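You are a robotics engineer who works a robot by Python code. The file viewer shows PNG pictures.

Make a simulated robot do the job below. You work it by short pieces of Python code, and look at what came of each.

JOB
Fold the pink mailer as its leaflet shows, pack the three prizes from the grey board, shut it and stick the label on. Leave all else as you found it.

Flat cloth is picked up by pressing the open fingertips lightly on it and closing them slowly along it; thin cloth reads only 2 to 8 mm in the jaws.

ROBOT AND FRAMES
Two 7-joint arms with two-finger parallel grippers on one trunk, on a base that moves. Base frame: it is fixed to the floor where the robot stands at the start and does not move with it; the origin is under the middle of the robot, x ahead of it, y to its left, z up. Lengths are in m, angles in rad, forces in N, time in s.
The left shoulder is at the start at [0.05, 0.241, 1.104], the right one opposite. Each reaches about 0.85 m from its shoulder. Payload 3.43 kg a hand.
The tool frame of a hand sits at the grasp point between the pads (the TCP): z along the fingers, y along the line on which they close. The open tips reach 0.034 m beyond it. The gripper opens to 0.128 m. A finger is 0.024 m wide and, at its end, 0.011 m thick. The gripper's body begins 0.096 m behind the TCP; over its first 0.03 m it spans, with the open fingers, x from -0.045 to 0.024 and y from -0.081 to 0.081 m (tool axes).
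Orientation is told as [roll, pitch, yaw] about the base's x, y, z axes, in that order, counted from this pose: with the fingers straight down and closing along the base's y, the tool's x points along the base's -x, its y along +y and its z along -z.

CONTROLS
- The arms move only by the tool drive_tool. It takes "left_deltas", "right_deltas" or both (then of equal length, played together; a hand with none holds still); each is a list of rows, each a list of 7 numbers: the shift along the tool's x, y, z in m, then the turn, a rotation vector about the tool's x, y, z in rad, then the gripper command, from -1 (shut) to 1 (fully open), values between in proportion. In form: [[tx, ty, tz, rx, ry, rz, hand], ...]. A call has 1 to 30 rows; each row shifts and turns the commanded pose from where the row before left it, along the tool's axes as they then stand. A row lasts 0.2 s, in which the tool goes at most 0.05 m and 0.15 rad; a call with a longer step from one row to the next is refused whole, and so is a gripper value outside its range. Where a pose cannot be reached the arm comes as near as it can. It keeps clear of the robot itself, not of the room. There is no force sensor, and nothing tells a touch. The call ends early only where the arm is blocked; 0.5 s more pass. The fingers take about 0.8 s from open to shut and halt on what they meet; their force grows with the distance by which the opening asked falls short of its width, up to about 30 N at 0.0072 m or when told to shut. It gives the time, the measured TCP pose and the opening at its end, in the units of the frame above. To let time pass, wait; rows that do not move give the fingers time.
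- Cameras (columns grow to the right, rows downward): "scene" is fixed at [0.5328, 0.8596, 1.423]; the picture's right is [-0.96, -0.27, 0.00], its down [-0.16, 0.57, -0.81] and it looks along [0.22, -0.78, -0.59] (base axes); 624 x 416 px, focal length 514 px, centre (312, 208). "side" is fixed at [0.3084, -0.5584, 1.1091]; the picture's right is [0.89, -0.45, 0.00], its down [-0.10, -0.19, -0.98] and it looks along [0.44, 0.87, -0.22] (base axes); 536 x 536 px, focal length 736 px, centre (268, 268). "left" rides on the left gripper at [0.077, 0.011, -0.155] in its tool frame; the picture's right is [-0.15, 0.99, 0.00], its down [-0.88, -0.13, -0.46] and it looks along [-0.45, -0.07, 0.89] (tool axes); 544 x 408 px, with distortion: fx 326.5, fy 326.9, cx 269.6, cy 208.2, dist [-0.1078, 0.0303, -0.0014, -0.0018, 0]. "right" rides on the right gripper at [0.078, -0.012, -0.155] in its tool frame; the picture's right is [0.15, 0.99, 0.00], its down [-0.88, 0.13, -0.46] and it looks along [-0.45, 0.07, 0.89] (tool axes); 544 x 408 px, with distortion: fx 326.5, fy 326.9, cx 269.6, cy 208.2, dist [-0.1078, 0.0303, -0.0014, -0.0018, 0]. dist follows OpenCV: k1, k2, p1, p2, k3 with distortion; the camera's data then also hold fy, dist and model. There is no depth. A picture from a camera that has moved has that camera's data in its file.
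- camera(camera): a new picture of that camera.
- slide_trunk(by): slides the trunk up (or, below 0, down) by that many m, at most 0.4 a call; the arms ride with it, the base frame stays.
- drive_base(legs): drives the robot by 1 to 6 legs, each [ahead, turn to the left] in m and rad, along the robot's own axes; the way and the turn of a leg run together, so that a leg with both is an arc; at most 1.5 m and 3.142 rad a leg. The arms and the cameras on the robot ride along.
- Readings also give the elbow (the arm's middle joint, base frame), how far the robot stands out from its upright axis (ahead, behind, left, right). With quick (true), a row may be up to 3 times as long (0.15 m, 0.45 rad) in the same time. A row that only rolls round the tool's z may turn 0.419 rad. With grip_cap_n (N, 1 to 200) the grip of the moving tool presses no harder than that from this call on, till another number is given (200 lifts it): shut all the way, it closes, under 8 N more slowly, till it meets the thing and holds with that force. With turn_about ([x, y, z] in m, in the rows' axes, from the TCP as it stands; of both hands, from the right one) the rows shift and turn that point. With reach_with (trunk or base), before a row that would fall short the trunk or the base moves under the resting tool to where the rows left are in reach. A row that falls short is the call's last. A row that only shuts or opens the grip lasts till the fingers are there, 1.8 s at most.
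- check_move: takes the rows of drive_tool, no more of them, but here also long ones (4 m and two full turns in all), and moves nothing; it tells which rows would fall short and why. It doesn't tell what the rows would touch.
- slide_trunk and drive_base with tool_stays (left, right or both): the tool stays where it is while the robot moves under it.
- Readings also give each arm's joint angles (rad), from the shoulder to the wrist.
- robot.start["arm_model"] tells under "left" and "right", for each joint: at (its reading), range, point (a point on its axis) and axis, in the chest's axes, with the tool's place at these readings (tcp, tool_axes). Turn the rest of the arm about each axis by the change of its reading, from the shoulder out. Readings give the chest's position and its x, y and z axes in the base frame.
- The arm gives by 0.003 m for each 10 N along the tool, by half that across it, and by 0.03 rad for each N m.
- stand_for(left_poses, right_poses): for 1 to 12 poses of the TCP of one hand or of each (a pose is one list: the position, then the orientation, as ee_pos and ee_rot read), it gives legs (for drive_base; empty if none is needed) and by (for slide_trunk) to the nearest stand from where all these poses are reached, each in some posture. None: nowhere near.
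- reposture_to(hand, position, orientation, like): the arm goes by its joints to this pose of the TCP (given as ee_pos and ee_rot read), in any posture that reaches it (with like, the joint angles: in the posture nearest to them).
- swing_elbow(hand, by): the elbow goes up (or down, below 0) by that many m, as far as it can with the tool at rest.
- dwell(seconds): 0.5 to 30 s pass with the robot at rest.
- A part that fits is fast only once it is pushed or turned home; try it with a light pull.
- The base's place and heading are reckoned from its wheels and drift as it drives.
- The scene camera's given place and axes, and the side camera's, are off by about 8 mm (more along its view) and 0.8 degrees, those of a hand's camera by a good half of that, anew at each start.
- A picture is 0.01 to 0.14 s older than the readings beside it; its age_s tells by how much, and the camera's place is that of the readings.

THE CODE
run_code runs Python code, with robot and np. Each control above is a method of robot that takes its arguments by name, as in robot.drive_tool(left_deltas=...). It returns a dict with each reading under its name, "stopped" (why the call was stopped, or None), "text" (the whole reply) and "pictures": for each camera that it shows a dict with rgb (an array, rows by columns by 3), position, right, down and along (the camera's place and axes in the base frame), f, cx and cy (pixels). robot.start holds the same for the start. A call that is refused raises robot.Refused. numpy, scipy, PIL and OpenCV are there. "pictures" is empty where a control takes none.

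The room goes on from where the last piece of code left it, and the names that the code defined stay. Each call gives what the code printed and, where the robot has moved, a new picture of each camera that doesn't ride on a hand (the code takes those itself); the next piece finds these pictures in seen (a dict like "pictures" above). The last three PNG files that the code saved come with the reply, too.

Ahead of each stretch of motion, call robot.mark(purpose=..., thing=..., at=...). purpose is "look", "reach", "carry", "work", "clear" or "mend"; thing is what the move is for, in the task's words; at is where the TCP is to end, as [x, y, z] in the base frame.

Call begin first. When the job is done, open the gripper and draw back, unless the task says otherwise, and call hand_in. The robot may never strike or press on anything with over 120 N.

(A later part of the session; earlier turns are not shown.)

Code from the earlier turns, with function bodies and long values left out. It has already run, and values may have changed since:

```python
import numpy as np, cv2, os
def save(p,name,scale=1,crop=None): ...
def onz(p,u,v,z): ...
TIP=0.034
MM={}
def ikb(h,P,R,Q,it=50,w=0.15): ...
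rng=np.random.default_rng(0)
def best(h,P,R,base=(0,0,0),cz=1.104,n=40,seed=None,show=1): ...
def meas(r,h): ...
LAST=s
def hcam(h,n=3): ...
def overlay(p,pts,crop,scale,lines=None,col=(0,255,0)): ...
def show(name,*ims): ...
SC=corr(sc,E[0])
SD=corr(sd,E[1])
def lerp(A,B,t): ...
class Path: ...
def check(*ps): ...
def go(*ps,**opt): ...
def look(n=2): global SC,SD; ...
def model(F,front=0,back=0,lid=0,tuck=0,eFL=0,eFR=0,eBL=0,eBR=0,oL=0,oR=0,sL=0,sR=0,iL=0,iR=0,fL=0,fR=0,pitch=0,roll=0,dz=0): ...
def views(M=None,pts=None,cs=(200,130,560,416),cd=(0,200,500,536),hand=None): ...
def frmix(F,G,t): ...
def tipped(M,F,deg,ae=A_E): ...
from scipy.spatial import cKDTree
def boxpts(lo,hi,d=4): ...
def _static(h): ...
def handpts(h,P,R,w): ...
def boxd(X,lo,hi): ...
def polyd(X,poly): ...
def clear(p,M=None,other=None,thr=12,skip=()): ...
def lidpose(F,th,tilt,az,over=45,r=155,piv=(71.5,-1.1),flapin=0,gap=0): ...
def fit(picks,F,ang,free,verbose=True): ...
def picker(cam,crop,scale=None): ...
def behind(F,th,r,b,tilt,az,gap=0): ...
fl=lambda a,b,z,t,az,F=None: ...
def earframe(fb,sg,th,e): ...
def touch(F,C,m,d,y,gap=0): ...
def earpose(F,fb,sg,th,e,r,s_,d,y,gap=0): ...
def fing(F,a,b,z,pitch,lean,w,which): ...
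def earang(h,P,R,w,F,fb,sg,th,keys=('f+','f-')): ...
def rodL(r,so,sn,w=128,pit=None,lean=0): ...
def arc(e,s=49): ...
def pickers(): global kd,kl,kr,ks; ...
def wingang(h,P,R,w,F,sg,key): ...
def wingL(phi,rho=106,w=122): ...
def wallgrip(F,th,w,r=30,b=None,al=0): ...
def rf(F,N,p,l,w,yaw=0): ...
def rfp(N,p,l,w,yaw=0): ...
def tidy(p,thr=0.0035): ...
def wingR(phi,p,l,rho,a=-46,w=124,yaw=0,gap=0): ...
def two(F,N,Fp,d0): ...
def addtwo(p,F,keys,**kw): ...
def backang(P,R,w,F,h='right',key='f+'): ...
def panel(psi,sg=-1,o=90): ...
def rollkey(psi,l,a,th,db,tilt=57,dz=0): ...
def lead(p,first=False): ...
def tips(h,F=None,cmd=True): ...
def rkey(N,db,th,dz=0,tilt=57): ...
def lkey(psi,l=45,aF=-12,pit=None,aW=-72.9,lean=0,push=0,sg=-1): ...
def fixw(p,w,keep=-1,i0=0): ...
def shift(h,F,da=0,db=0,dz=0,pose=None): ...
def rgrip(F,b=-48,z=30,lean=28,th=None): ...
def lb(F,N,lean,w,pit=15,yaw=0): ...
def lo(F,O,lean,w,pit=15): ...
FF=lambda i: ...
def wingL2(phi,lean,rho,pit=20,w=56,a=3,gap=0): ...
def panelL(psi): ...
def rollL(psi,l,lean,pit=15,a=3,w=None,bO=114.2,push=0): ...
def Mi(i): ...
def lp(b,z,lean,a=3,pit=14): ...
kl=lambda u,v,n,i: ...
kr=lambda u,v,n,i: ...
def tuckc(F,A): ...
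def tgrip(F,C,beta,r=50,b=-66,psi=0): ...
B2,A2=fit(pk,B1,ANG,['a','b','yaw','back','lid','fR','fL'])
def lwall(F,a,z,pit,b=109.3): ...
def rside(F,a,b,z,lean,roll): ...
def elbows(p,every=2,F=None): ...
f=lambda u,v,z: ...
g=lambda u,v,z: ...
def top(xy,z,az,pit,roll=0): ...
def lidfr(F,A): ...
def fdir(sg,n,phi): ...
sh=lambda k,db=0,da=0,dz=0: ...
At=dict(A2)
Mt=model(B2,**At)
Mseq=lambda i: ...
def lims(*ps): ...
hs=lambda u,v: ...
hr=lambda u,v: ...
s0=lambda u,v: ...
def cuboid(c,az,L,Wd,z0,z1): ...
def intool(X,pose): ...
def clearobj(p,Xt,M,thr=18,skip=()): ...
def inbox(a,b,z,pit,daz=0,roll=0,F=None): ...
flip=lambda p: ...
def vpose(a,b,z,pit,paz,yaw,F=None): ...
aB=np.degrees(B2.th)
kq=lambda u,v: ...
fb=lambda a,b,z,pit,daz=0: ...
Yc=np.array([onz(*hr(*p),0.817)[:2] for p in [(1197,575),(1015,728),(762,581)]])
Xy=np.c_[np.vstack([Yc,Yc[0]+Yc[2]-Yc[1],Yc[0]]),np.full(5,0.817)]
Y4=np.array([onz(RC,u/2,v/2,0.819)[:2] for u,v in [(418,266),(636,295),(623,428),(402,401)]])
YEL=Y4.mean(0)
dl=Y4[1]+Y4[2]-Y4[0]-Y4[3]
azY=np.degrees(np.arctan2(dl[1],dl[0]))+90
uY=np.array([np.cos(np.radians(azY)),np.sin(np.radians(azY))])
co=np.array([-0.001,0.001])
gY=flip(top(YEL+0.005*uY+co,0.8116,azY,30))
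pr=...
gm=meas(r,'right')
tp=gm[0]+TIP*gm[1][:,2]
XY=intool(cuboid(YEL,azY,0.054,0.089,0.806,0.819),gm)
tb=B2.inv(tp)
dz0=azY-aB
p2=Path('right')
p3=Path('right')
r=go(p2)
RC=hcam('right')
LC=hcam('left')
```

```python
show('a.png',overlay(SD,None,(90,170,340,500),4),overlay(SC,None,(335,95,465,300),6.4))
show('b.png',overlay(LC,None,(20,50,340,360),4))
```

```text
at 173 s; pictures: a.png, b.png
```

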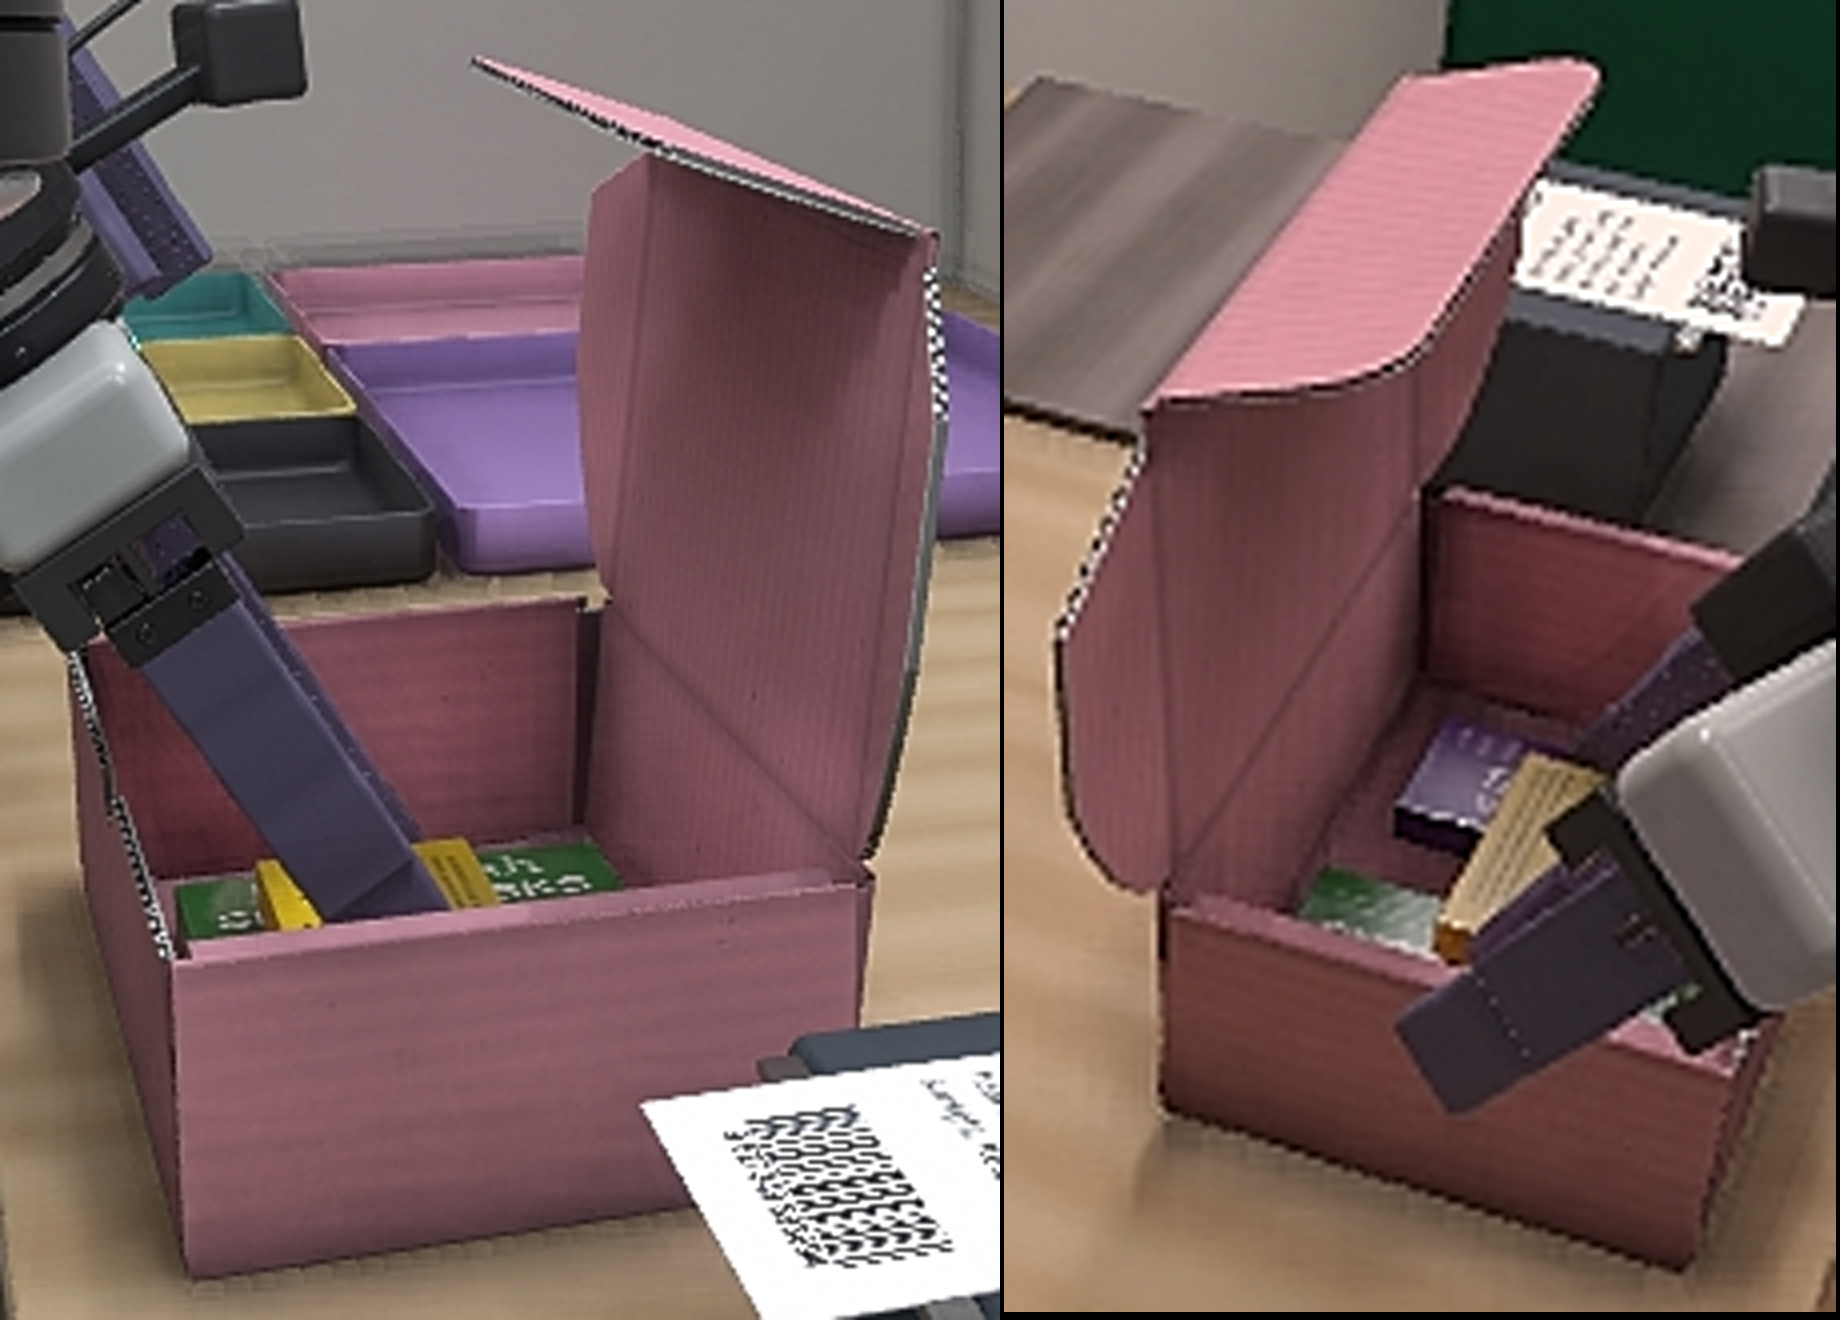

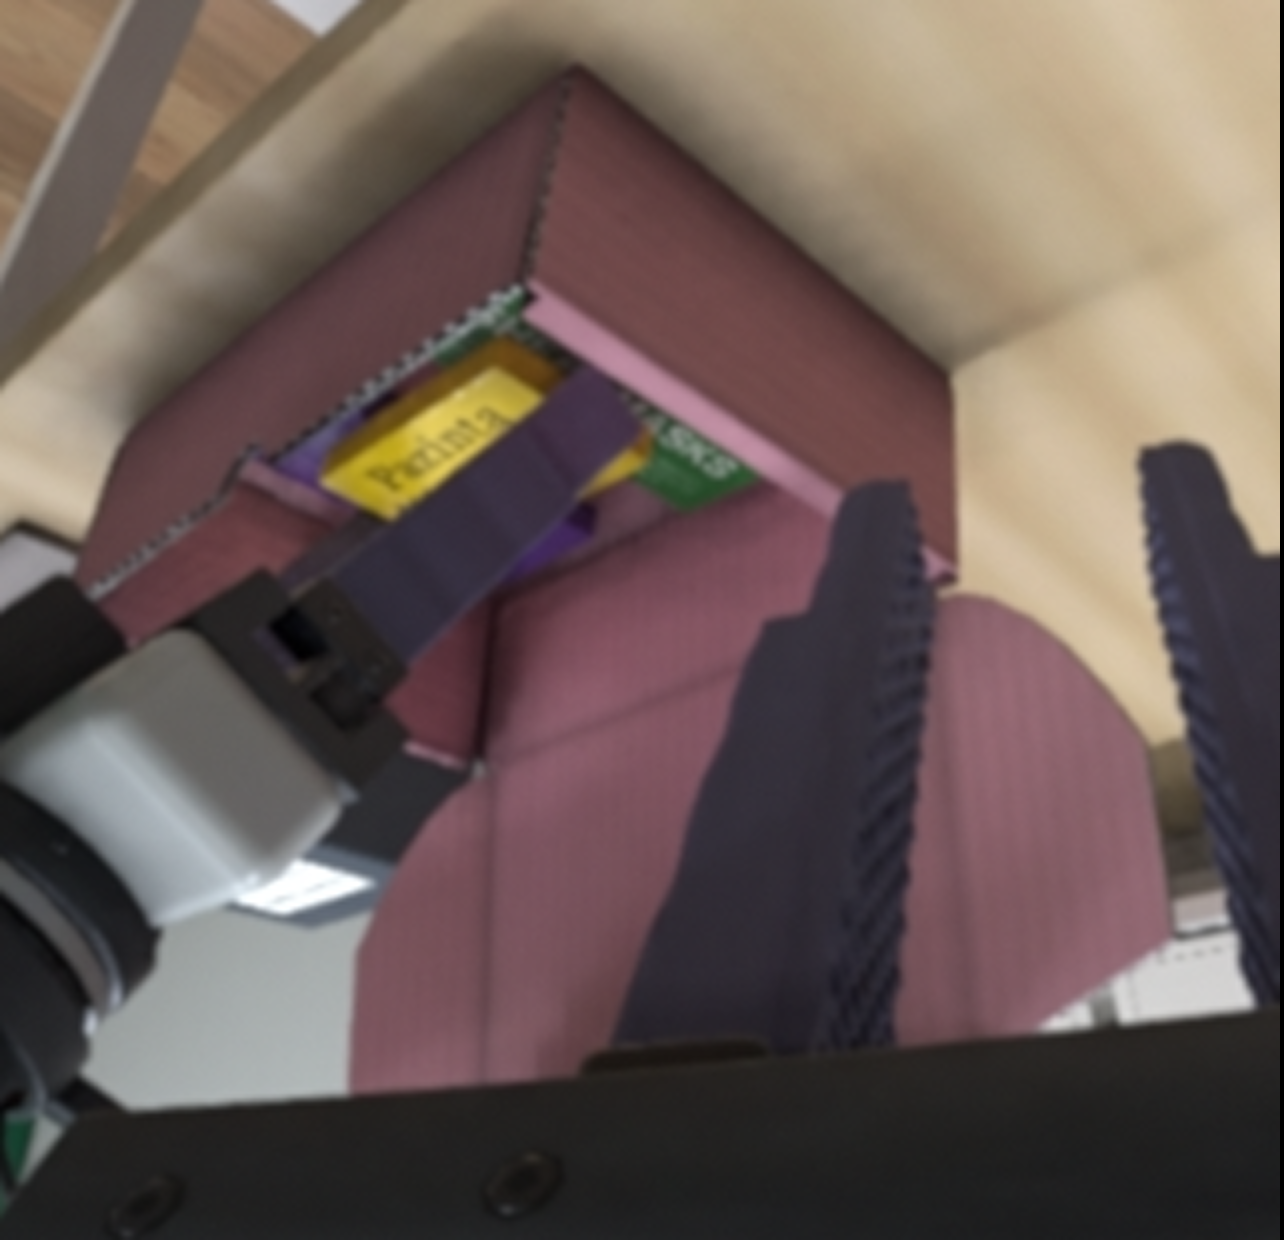

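```python
kd=lambda u,v,n,i:(SD,90+u/4,170+v/4,n,i); ks=lambda u,v,n,i:(SC,335+(u-1004)/6.4,95+v/6.4,n,i); kl=lambda u,v,n,i:(LC,20+u/4,50+v/4,n,i)
pk=[kd(192,1272,'oR',0),kd(177,966,'oR',3),kd(853,888,'oR',2),kd(932,236,'lid',3),kd(942,420,'fR',4),kd(593,194,'fL',4),kd(866,862,'fR',0),kd(606,598,'fL',0),kd(165,955,'front',3),kd(75,652,'front',2),
    ks(1166,1105,'oL',1),ks(1685,1266,'oL',0),ks(1170,916,'oL',2),ks(1720,1082,'oL',3),ks(1147,410,'lid',2),ks(1407,78,'lid',3),ks(1062,630,'fL',4),ks(1428,490,'fR',0),
    kl(577,72,'oL',0),kl(949,374,'oL',1),kl(531,282,'oL',3),kl(954,574,'oL',2),kl(1172,938,'fL',4),kl(480,768,'fR',0)]
A3=dict(At); A3['fR']=12
B3,A3=fit(pk,B2,A3,['a','b','yaw','back','lid','fR','fL','front'])
M3=model(B3,**A3); print(tuckc(B3,A3),lidfr(B3,A3))
DL=36.5; WF=0.024; ST=86
def fork(F,A,sg,phi,chi,psi,w=WF,back=0,out=0,sT=ST,db=0):
    "hand pose with the outer pad on the lid flap; back: mm along the fingers, out: extra gap at the outer pad"
    Hh,s,n=lidfr(F,A); f,m=fdir(sg,n,phi); fc,mc=fdir(sg,n,chi)
    T=Hh+sT*s+np.array([0,sg*102.5+db,0])+((60.5*f-1.1*m-DL*fc) if chi>=phi else ((60.5-DL)*f-1.1*m))
    p=np.radians(psi); u=np.cos(p)*s+np.sin(p)*fc; up=np.sin(p)*s-np.cos(p)*fc
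    c=T-12*up+mc*(w*500-out)+u*back
    x=-up if sg>0 else up; y=np.cross(-u,x)
    return F.tip(*c,-u,y)
def lidat(A,th,**k): 
    d=dict(A); d['lid']=180-th-d['back']; d.update(k); return d
th0=180-A3['back']-A3['lid']; print(th0)
for sg,h in ((1,'left'),(-1,'right')):
    q=np.array(LAST[h+'_joint angles'])
    for phi,chi,psi,th in [(0,31,58,th0),(20,51,58,th0),(42,70,58,th0),(70,70,58,th0),(96,66,58,th0),(96,66,50,70),(96,66,42,45)]:
        P,R=fork(B3,lidat(A3,th),sg,phi,chi,psi)
        q,e,m,el=best(h,P,R,seed=q)[0]; wr=P-0.236*R[:,2]
        print(h,phi,chi,psi,round(th),'wrist',np.round(wr,3),'d %.3f'%np.linalg.norm(wr-[0.05,sg*0.241,1.104]),np.round(q,2),'e %.4f m %.2f'%(e,m),np.round(el,2))
```

```text
{'a': 1.0, 'b': -0.5, 'yaw': 0.2, 'back': 88.0, 'lid': -5.5, 'fR': 15.9, 'fL': 1.7, 'front': 87.8} res px [0.5 3.2 3.5 0.3 0.1 1.9 5.2 0.6 0.7 2.3 2.2 0.7 3.2 3.3 0.6 1.5 0.9 0.7 1.2 2.4 2.8 1.4 1.4 1.7]
(np.float64(92.18580634186264), np.float64(206.1537626935346)) (array([73.8915,  0.    , 67.8585]), array([0.1311, 0.    , 0.9914]), array([-0.9914,  0.    ,  0.1311]))
97.53559898723626
left 0 31 58 98 wrist [0.595 0.414 1.102] d 0.572 [ 1.32  0.66 -0.95  0.85  1.99 -1.39 -1.05] e 0.0000 m 0.61 [0.3  0.42 1.05]
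left 20 51 58 98 wrist [0.518 0.375 1.111] d 0.487 [ 1.15  0.89 -0.9   1.43  1.7  -1.06 -0.45] e 0.0000 m 0.95 [0.24 0.47 1.03]
left 42 70 58 98 wrist [0.458 0.313 1.117] d 0.415 [ 1.18  0.98 -1.01  1.78  1.24 -0.96  0.26] e 0.0000 m 0.73 [0.23 0.49 1.04]
left 70 70 58 98 wrist [0.438 0.292 1.12 ] d 0.392 [ 1.18  0.99 -1.02  1.88  1.18 -0.98  0.37] e 0.0000 m 0.63 [0.23 0.49 1.04]
left 96 66 58 98 wrist [0.442 0.297 1.119] d 0.396 [ 1.17  0.98 -1.01  1.86  1.26 -0.96  0.27] e 0.0000 m 0.65 [0.23 0.49 1.04]
left 96 66 50 70 wrist [0.358 0.302 1.028] d 0.323 [ 0.79  1.18 -0.95  2.16  0.59 -0.56  0.6 ] e 0.0000 m 0.35 [0.15 0.52 1.02]
left 96 66 42 45 wrist [0.314 0.299 0.924] d 0.325 [ 0.14  1.02 -0.57  2.15 -0.4  -0.35  1.02] e 0.0000 m 0.36 [0.09 0.5  0.94]
right 0 31 58 98 wrist [ 0.486 -0.231  1.102] d 0.436 [ 1.55  0.8  -1.54  1.68 -1.51  0.63  0.04] e 0.0000 m 0.83 [ 0.28 -0.45  1.1 ]
right 20 51 58 98 wrist [ 0.426 -0.169  1.111] d 0.383 [ 1.53  0.75 -1.5   1.92 -2.19  0.9   0.91] e 0.0000 m 0.59 [ 0.29 -0.44  1.1 ]
right 42 70 58 98 wrist [ 0.39  -0.091  1.117] d 0.372 [ 1.7   0.54 -1.67  1.96 -2.35  1.24  1.45] e 0.0000 m 0.51 [ 0.32 -0.38  1.14]
right 70 70 58 98 wrist [ 0.378 -0.064  1.12 ] d 0.372 [ 1.77  0.45 -1.73  1.96 -2.33  1.25  1.54] e 0.0000 m 0.53 [ 0.33 -0.36  1.16]
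right 96 66 58 98 wrist [ 0.38  -0.07   1.119] d 0.372 [ 1.75  0.47 -1.71  1.96 -2.33  1.2   1.48] e 0.0000 m 0.53 [ 0.33 -0.36  1.15]
right 96 66 50 70 wrist [ 0.299 -0.048  1.028] d 0.324 [ 1.83  0.27 -2.08  2.15 -2.8   1.46  1.91] e 0.0000 m 0.06 [ 0.35 -0.31  1.17]
right 96 66 42 45 wrist [ 0.258 -0.03   0.924] d 0.347 [ 1.85 -0.18 -2.48  2.07 -2.86  1.79  2.33] e 0.0000 m 0.00 [ 0.35 -0.17  1.17]
at 173 s; pictures: none, as the robot has not moved
```

```python
A3['back']=84.5; A3['lid']=-0.7; A3['fL']=0.5; A3['fR']=15; A3['tuck']=77
B3,A3=fit(pk,B3,A3,['a','b','yaw','lid','fR']); M3=model(B3,**A3); th0=180-A3['back']-A3['lid']; print(th0,tuckc(B3,A3))
WF=0.030
def hd(h,P,R,w,M,names): 
    H=handpts(h,P,R,w); return {n:int(round(1000*min(polyd(X,M[n]).min() for X in H.values()))) for n in names}
for th in (46,52):
  for chi in (50,56,62):
    for psi in (30,36,42):
        A=lidat(A3,th,fL=96,fR=96); Mx=model(B3,**A)
        Pr,Rr=fork(B3,A,-1,96,chi,psi,w=WF); Pl,Rl=fork(B3,A,1,96,chi,psi,w=WF)
        q=np.array([1.7,0.4,-1.7,2,-2.3,1.2,1.5]); q,e,m,el=best('right',Pr,Rr,seed=q)[0]
        gap=cKDTree(np.vstack(list(handpts('left',Pl,Rl,WF).values()))).query(np.vstack(list(handpts('right',Pr,Rr,WF).values())))[0].min()
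        print(th,chi,psi,np.round(q,2),'m %.2f'%m,hd('right',Pr,Rr,WF,Mx,['tuck','lid','oR','front']),'gap %.0f'%(gap*1000))
```

```text
{'a': -0.4, 'b': 0.3, 'yaw': 0.2, 'lid': -0.2, 'fR': 16.4} res px [0.5 3.2 3.7 0.7 0.1 2.  2.  2.9 0.7 2.5 1.8 0.2 3.  3.3 0.4 1.5 1.2 2.6 2.  1.9 2.5 1.  2.2 4.4]
95.70381512505429 (np.float64(91.9777048703645), np.float64(206.39166682633547))
46 50 30 [ 1.86  0.16 -2.23  2.19 -2.84  1.5   1.76] m 0.02 {'tuck': 16, 'lid': 18, 'oR': 21, 'front': 22} gap 125
46 50 36 [ 2.06 -0.1  -2.51  2.19 -2.86  1.47  2.18] m 0.00 {'tuck': 23, 'lid': 18, 'oR': 19, 'front': 18} gap 141
46 50 42 [ 2.07 -0.21 -2.57  2.18 -2.86  1.55  2.28] m 0.00 {'tuck': 30, 'lid': 18, 'oR': 14, 'front': 13} gap 144
46 56 30 [ 1.88  0.08 -2.25  2.15 -2.79  1.56  1.9 ] m 0.08 {'tuck': 13, 'lid': 19, 'oR': 22, 'front': 23} gap 104
46 56 36 [ 1.95 -0.04 -2.42  2.16 -2.86  1.58  2.12] m 0.00 {'tuck': 20, 'lid': 19, 'oR': 21, 'front': 18} gap 118
46 56 42 [ 2.   -0.22 -2.57  2.14 -2.86  1.62  2.34] m 0.00 {'tuck': 27, 'lid': 19, 'oR': 18, 'front': 13} gap 130
46 62 30 [ 1.88  0.02 -2.25  2.12 -2.73  1.61  2.02] m 0.13 {'tuck': 10, 'lid': 20, 'oR': 21, 'front': 24} gap 84
46 62 36 [ 1.87 -0.04 -2.36  2.12 -2.85  1.66  2.13] m 0.02 {'tuck': 18, 'lid': 20, 'oR': 21, 'front': 19} gap 95
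46 62 42 [ 1.93 -0.2  -2.52  2.1  -2.85  1.7   2.35] m 0.01 {'tuck': 25, 'lid': 20, 'oR': 20, 'front': 14} gap 106
52 50 30 [ 1.81  0.29 -2.07  2.19 -2.75  1.42  1.57] m 0.12 {'tuck': 16, 'lid': 18, 'oR': 28, 'front': 36} gap 125
52 50 36 [ 1.96  0.17 -2.3   2.21 -2.86  1.38  1.87] m 0.00 {'tuck': 23, 'lid': 18, 'oR': 28, 'front': 33} gap 141
52 50 42 [ 2.17 -0.16 -2.57  2.21 -2.86  1.37  2.32] m 0.00 {'tuck': 30, 'lid': 18, 'oR': 26, 'front': 28} gap 144
52 56 30 [ 1.85  0.21 -2.11  2.16 -2.71  1.47  1.74] m 0.16 {'tuck': 13, 'lid': 19, 'oR': 31, 'front': 38} gap 104
52 56 36 [ 1.86  0.18 -2.22  2.18 -2.86  1.5   1.86] m 0.00 {'tuck': 20, 'lid': 19, 'oR': 30, 'front': 33} gap 118
52 56 42 [ 2.07 -0.1  -2.51  2.18 -2.86  1.48  2.29] m 0.00 {'tuck': 27, 'lid': 19, 'oR': 29, 'front': 28} gap 130
52 62 30 [ 1.88  0.13 -2.13  2.13 -2.66  1.52  1.88] m 0.20 {'tuck': 10, 'lid': 20, 'oR': 30, 'front': 39} gap 84
52 62 36 [ 1.88  0.09 -2.23  2.14 -2.79  1.56  2.  ] m 0.07 {'tuck': 18, 'lid': 20, 'oR': 29, 'front': 35} gap 95
52 62 42 [ 1.93 -0.03 -2.39  2.14 -2.86  1.6   2.19] m 0.00 {'tuck': 25, 'lid': 20, 'oR': 28, 'front': 29} gap 106
at 173 s; pictures: none, as the robot has not moved
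```

```python
def marg(h,pose,cz,seed,it=150):
    c=np.array([0,0,cz]); rg=MM[h]['rg']; Q=np.clip(np.array(seed)+rng.normal(0,0.35,(40,7)),rg[:,0],rg[:,1])
    Q,e,m,el=ikb(h,pose[0]-c,pose[1],Q,it=40,w=0.1)
    ok=(e<0.002)&(np.sign(Q[:,5])==np.sign(seed[5]))&(np.abs(Q[:,4]-seed[4])<1.3)
    if not ok.any(): return None,-1
    i=np.argmax(np.where(ok,m,-1)); return Q[i],m[i]
sd=np.array([1.85,0.1,-2.15,2.1,-2.7,1.55,1.9])
for cz in (1.10,1.04,0.98,0.92):
    for th,chi,psi in [(46,62,34),(50,62,34),(50,66,36),(55,62,34)]:
        A=lidat(A3,th,fL=96,fR=96); o=[]
        for bk in (0,45):
            q,m=marg('right',fork(B3,A,-1,96,chi,psi,w=WF,back=bk),cz,sd); o.append((None if q is None else np.round(q,2).tolist(),round(float(m),2)))
        print(cz,th,chi,psi,o)
    print('  left start',best('left',*fork(B3,A3,1,0,37,58,w=WF),cz=cz,seed=np.array([1.32,0.66,-0.95,0.85,1.99,-1.39,-1.05]))[0][:3])
```

```text
1.1 46 62 34 [([1.91, -0.03, -2.33, 2.12, -2.79, 1.63, 2.11], 0.08), ([1.98, -0.11, -2.32, 2.26, -2.68, 1.74, 2.22], 0.18)]
1.1 50 62 34 [([1.92, 0.04, -2.26, 2.14, -2.74, 1.56, 2.04], 0.12), ([2.02, -0.03, -2.25, 2.28, -2.64, 1.65, 2.16], 0.23)]
1.1 50 66 36 [([1.92, -0.02, -2.29, 2.11, -2.73, 1.62, 2.15], 0.13), ([1.98, -0.08, -2.26, 2.25, -2.64, 1.73, 2.23], 0.22)]
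1.1 55 62 34 [([1.94, 0.13, -2.18, 2.15, -2.66, 1.47, 1.95], 0.2), ([2.05, 0.08, -2.17, 2.28, -2.57, 1.55, 2.05], 0.23)]
  left start (array([ 1.1875,  0.7153, -0.7807,  1.0746,  1.8246, -1.3028, -0.8704]), np.float64(1.3709552079411136e-16), np.float64(0.704316564116211))
1.04 46 62 34 [([2.07, 0.03, -2.23, 2.2, -2.66, 1.57, 2.04], 0.2), ([2.15, -0.03, -2.19, 2.33, -2.56, 1.67, 2.14], 0.19)]
1.04 50 62 34 [([2.07, 0.11, -2.15, 2.2, -2.61, 1.51, 1.95], 0.25), ([2.17, 0.06, -2.13, 2.33, -2.5, 1.58, 2.06], 0.18)]
1.04 50 66 36 [([2.06, 0.06, -2.18, 2.18, -2.62, 1.57, 2.05], 0.24), ([2.14, 0.0, -2.14, 2.31, -2.51, 1.66, 2.15], 0.21)]
1.04 55 62 34 [([2.07, 0.19, -2.07, 2.18, -2.51, 1.43, 1.85], 0.33), ([2.18, 0.17, -2.04, 2.31, -2.41, 1.49, 1.93], 0.2)]
  left start (array([ 1.3244,  0.7125, -0.8144,  1.0502,  1.8437, -1.3709, -0.7986]), np.float64(2.9779862609170533e-16), np.float64(0.6362050781830573))
0.98 46 62 34 [([2.17, 0.14, -2.09, 2.23, -2.55, 1.53, 1.9], 0.28), ([2.27, 0.09, -2.05, 2.35, -2.43, 1.6, 1.99], 0.16)]
0.98 50 62 34 [([2.21, 0.18, -2.05, 2.21, -2.46, 1.44, 1.85], 0.3), ([2.29, 0.17, -1.99, 2.33, -2.35, 1.52, 1.91], 0.18)]
0.98 50 66 36 [([2.19, 0.13, -2.07, 2.2, -2.48, 1.51, 1.95], 0.31), ([2.28, 0.1, -2.01, 2.32, -2.37, 1.58, 2.02], 0.19)]
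0.98 55 62 34 [([2.21, 0.25, -1.98, 2.18, -2.35, 1.37, 1.73], 0.34), ([2.27, 0.26, -1.9, 2.29, -2.25, 1.46, 1.77], 0.22)]
  left start (array([ 1.4756,  0.6836, -0.851 ,  0.9748,  1.8601, -1.4474, -0.751 ]), np.float64(2.3147575882694884e-16), np.float64(0.5597028319295081))
0.92 46 62 34 [([2.33, 0.2, -2.01, 2.22, -2.39, 1.43, 1.8], 0.3), ([2.36, 0.21, -1.91, 2.33, -2.3, 1.54, 1.82], 0.18)]
0.92 50 62 34 [([2.32, 0.25, -1.95, 2.18, -2.3, 1.38, 1.7], 0.33), ([2.38, 0.26, -1.86, 2.29, -2.2, 1.47, 1.73], 0.22)]
0.92 50 66 36 [([2.29, 0.21, -1.95, 2.18, -2.35, 1.46, 1.79], 0.33), ([2.39, 0.2, -1.89, 2.29, -2.23, 1.52, 1.86], 0.23)]
0.92 55 62 34 [([2.31, 0.3, -1.88, 2.13, -2.19, 1.33, 1.59], 0.39), ([2.36, 0.33, -1.79, 2.22, -2.09, 1.42, 1.6], 0.29)]
  left start (array([ 1.639 ,  0.6235, -0.8871,  0.8364,  1.8671, -1.5332, -0.7342]), np.float64(3.5697929105398524e-16), np.float64(0.4739054148497901))
at 173 s; pictures: none, as the robot has not moved
```

```python
ST=82; LEAD=np.degrees(np.arctan((WF*1000-2.2)/DL)); print(LEAD)
def fk_(F,A,sg,phi,chi,psi,**k): return fork(F,A,sg,phi,chi,psi,sT=ST,**k)
phi0={1:A3['fL'],-1:A3['fR']}
eng=lambda sg,back=0,w=0.054:fk_(B3,A3,sg,phi0[sg],phi0[sg]+LEAD,58,w=w,out=(w-WF)*500,back=back)
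pr=Path('right').wait(1,0.100).thru([fb(-30,-6,100,30),(eng(-1,120)[0]+B3.R@np.array([0,0.035,-0.03]),lerp(fb(0,0,0,30),eng(-1),0.7)[1]),eng(-1,62),eng(-1)],ws=[0.098,0.062,0.054,0.054],step=0.036,rot=0.12); tidy(pr)
pl=Path('left').wait(len(pr)-8).thru([eng(1,70),eng(1)],ws=[0.054,0.054],n=8); tidy(pl)
lims(pl,pr); clear(pr,M3,pl,thr=18,skip=('floor','table')); clear(pl,M3,pr,thr=18)
def foldseq(F,A,phi0,PH=96,n=12,cend=62,db={1:0,-1:0}):
    out={1:[],-1:[]}; Ms=[]
    for i in range(n+1):
        ph=PH*i/n; pp={}
        for sg in (1,-1):
            p=ph+phi0[sg]*max(0,1-ph/40); pp[sg]=p
            chi=min(p+LEAD,68) if p<68 else 68+(cend-68)*(p-68)/(PH-68)
            out[sg].append((*fk_(F,A,sg,p,chi,58,w=WF,db=db[sg]*i/n),WF))
        Ms.append(model(F,**{**A,'fL':pp[1],'fR':pp[-1]}))
    return out,Ms
def pullseq(F,A,th1=50,PH=96,n=8,chi=62,psi1=34,db={1:0,-1:0}):
    out={1:[],-1:[]}; Ms=[]; t0=180-A['back']-A['lid']
    for i in range(1,n+1):
        t=i/n; Ai=lidat(A,t0+(th1-t0)*t,fL=PH,fR=PH); Ms.append(model(F,**Ai))
        for sg in (1,-1): out[sg].append((*fk_(F,Ai,sg,PH,chi,58+(psi1-58)*t,w=WF,db=db[sg]),WF))
    return out,Ms
o1,Ms1=foldseq(B3,A3,phi0); o2,Ms2=pullseq(B3,A3); Mall=Ms1+Ms2
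ql=Path('left'); ql.seq=o1[1]+o2[1]; ql.cur=ql.seq[-1]; qr=Path('right'); qr.seq=o1[-1]+o2[-1]; qr.cur=qr.seq[-1]
print('fold+pull'); clear(qr,lambda i:Mall[i],ql,thr=20,skip=('fR',)); clear(ql,lambda i:Mall[i],qr,thr=20,skip=('fL',))
print('gap',[int(1000*cKDTree(np.vstack(list(handpts('left',*a).values()))).query(np.vstack(list(handpts('right',*b).values())))[0].min()) for a,b in zip(ql.seq,qr.seq)])
print('flap',[hd('right',*s,m,['fR'])['fR'] for s,m in zip(qr.seq,Mall)],[hd('left',*s,m,['fL'])['fL'] for s,m in zip(ql.seq,Mall)])
n_=len(pr); pl.until(n_)
al=Path('left'); al.seq=pl.seq[::2]+ql.seq; al.cur=al.seq[-1]; ar=Path('right'); ar.seq=pr.seq[::2]+qr.seq; ar.cur=ar.seq[-1]
check(al,ar)
```

```text
37.29448806515549
left 12 max step 0.0265 rot 0.0860
right 12 max step 0.0333 rot 0.1111
   right ('f+', 'fR') [(10, 12), (11, 12)]
   right ('f-', 'lid') [(11, 11)]
   right ('f-', 'fR') [(11, 9)]
   left ('f+', 'fL') [(9, 13), (10, 12), (11, 12)]
   left ('f-', 'lid') [(11, 11)]
   left ('f-', 'fL') [(11, 9)]
fold+pull
   right ('f-', 'lid') [(0, 10), (1, 10), (2, 10), (3, 10), (4, 13), (5, 15)]
   right ('f+', 'lid') [(12, 20), (13, 20), (14, 20), (15, 20), (16, 20), (17, 20), (18, 20), (19, 20), (20, 20)]
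   right ('f-', 'tuck') [(20, 17)]
   left ('f-', 'lid') [(0, 10), (1, 10), (2, 10), (3, 10), (4, 11), (5, 15)]
   left ('f+', 'lid') [(12, 20), (13, 20), (14, 20), (15, 20), (16, 20), (17, 20), (18, 20), (19, 20), (20, 20)]
   left ('f-', 'tuck') [(20, 17)]
gap [219, 217, 215, 197, 179, 171, 160, 146, 132, 125, 127, 128, 130, 126, 121, 117, 112, 107, 102, 97, 91]
flap [0, 0, 0, 0, 0, 0, 0, 0, 0, 0, 0, 0, 0, 0, 0, 0, 0, 0, 0, 0, 0] [0, 0, 0, 0, 0, 0, 0, 0, 0, 0, 0, 0, 0, 0, 0, 0, 0, 0, 0, 0, 0]
left 27 rows; model: worst margin 0.30 err 0.0000 end q [ 0.87  1.23 -1.23  2.21  0.06 -0.55  0.94]
right 27 rows; model: worst margin 0.01 err 0.0000 end q [ 1.78  0.13 -2.17  2.12 -2.85  1.61  1.89]
every row is in reach
at 173 s; pictures: scene, side
```

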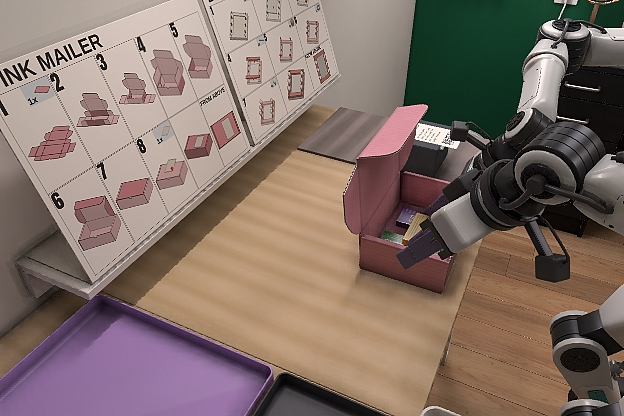

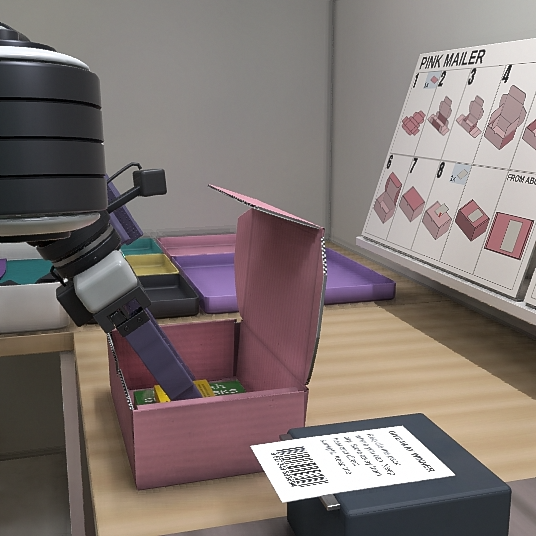

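```python
robot.mark(purpose='reach',thing='side flaps of the lid',at=[float(x) for x in pr.cur[0]])
r=go(pl,pr,grip_cap_n=200)
look(); RC=hcam('right'); LC=hcam('left')
views(M3,cs=(290,30,540,310),cd=(0,100,536,536),hand=[LC,RC])
```

```text
left t 176.5 err mm [-0.5  0.6 -2.9] rot [ 0.004 -0.003 -0.001] open 0.0537 q [ 1.54  0.85 -1.54  1.1   2.38 -1.01 -1.03]
right t 176.5 err mm [ 2.2 -0.5  4.5] rot [-0.    -0.02  -0.002] open 0.0536 q [ 1.6   0.73 -1.6   1.94 -2.3   0.89  1.05]
chest [-0.0004, -0.0008, 1.1038]
at 176 s; pictures: scene, side, a.png, b.png, c.png
```

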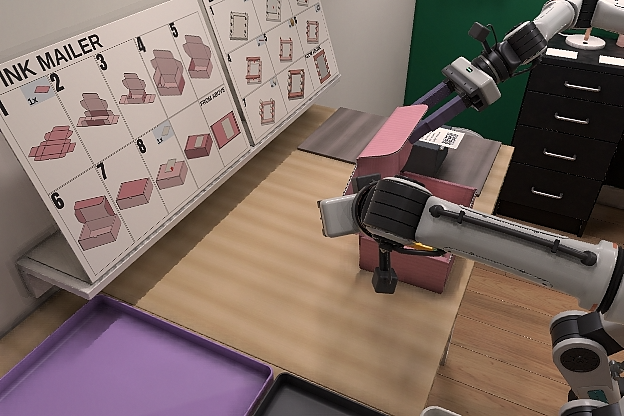

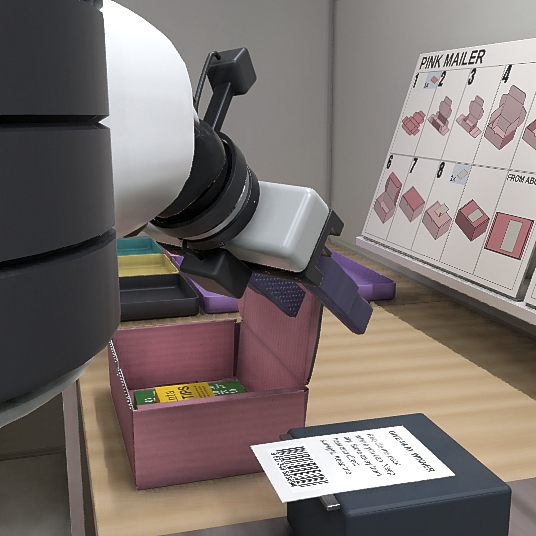

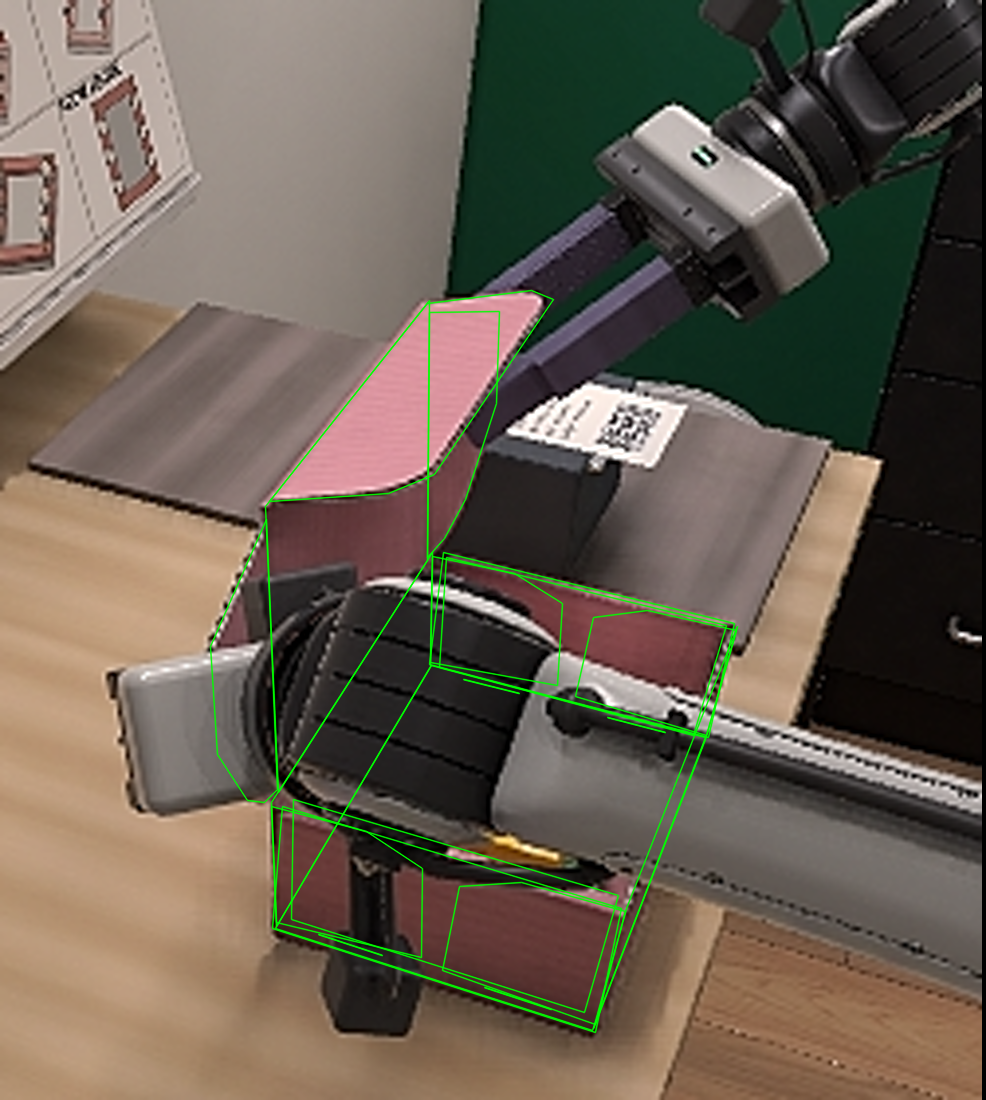

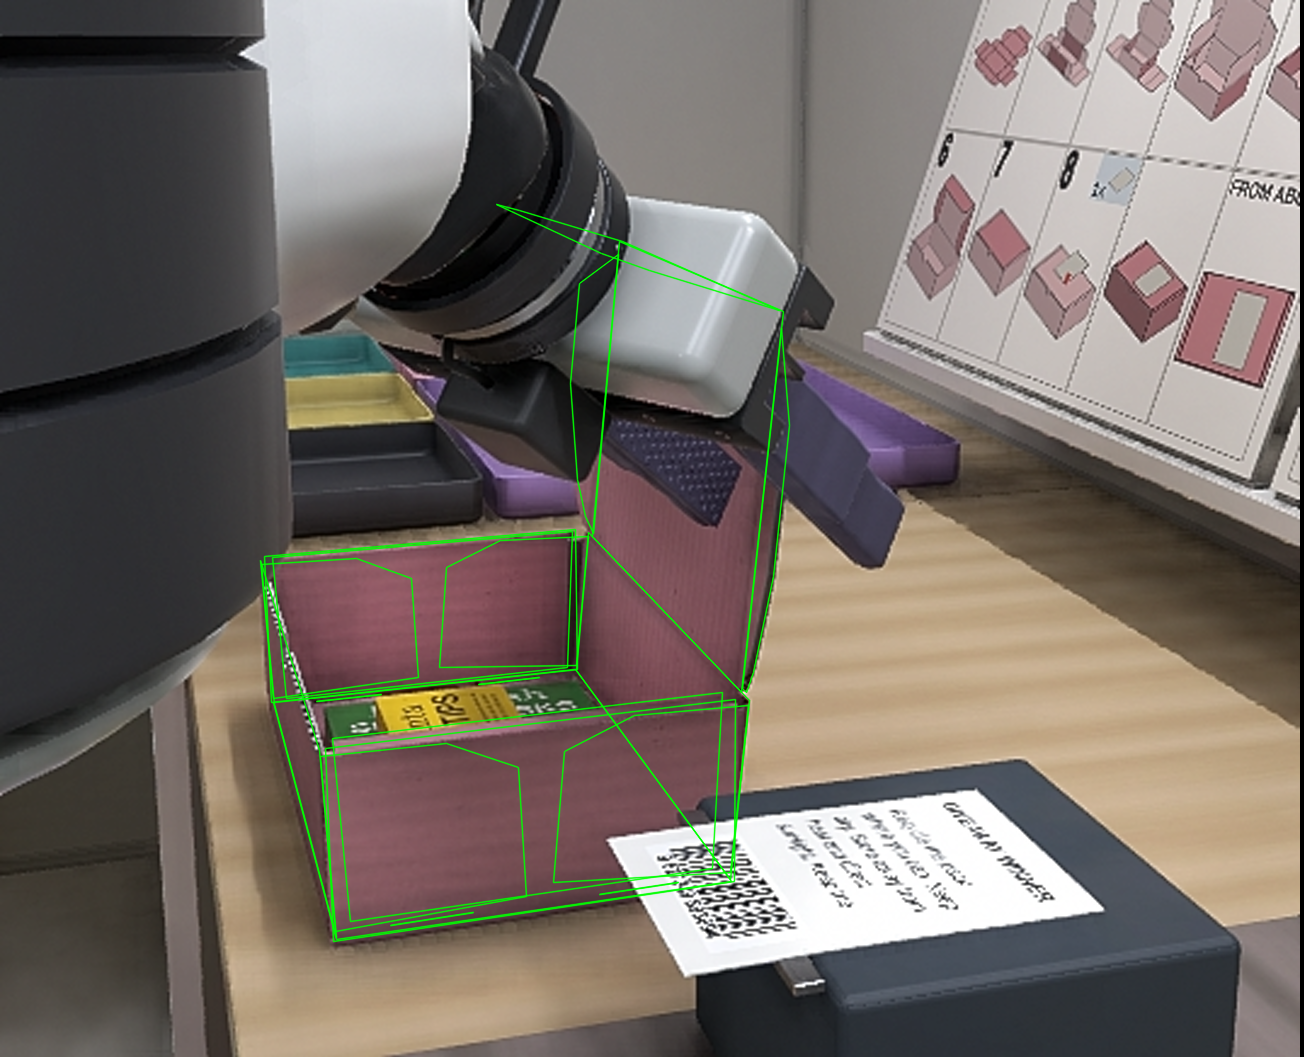

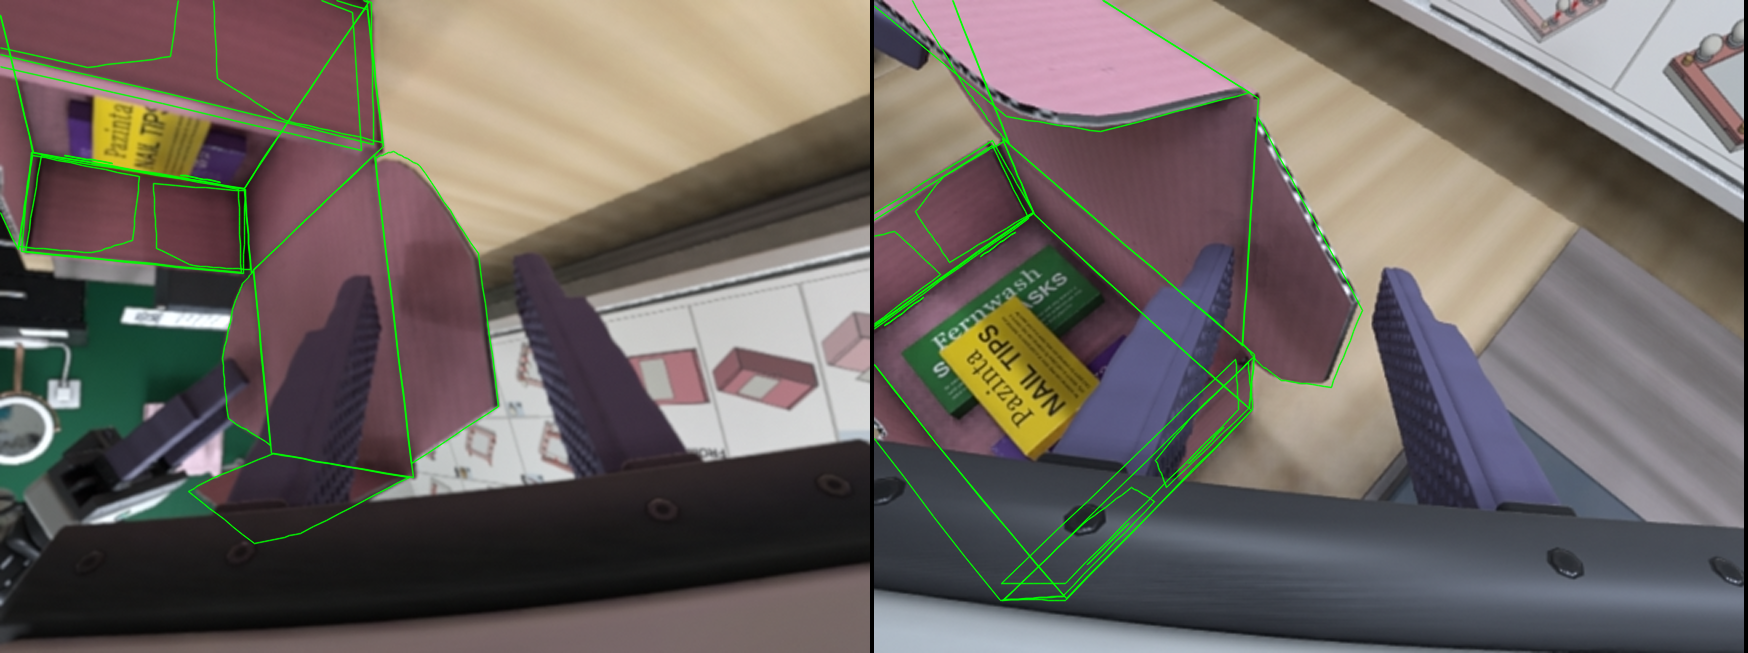

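```python
BIAS={'left':np.array([-0.0005,0.0008,-0.0026]),'right':np.array([0.0018,-0.0005,0.0043])}
def unb(h,seq): return [(P-BIAS[h],R,w) for P,R,w in seq]
A3['fR']=17; phi0={1:0.5,-1:17}
o1,Ms1=foldseq(B3,A3,phi0,PH=96)
pl=Path('left'); pr=Path('right')
for p,sg in ((pl,1),(pr,-1)):
    s_=unb(p.h,o1[sg]); p.seq=[s_[0],s_[0]]+s_[1:]; p.cur=p.seq[-1]
lims(pl,pr)
robot.mark(purpose='work',thing='side flaps of the lid',at=[float(x) for x in pr.cur[0]])
r=go(pl,pr)
look(); RC=hcam('right'); LC=hcam('left')
views(Ms1[-1],cs=(290,30,540,310),cd=(0,100,536,536),hand=[LC,RC])
```

```text
left 14 max step 0.0084 rot 0.1379
right 14 max step 0.0084 rot 0.0803
left t 179.8 err mm [-0.6 -0.1 -2.6] rot [0.007 0.002 0.002] open 0.0299 q [ 1.95  1.02 -2.03  1.84  1.58 -0.48  0.23]
right t 179.8 err mm [ 0.1 -0.9  3.3] rot [ 0.004 -0.017 -0.001] open 0.0297 q [ 1.58  0.53 -1.59  2.01 -2.46  1.2   1.36]
chest [-0.0002, -0.0007, 1.1037]
at 180 s; pictures: scene, side, a.png, b.png, c.png
```

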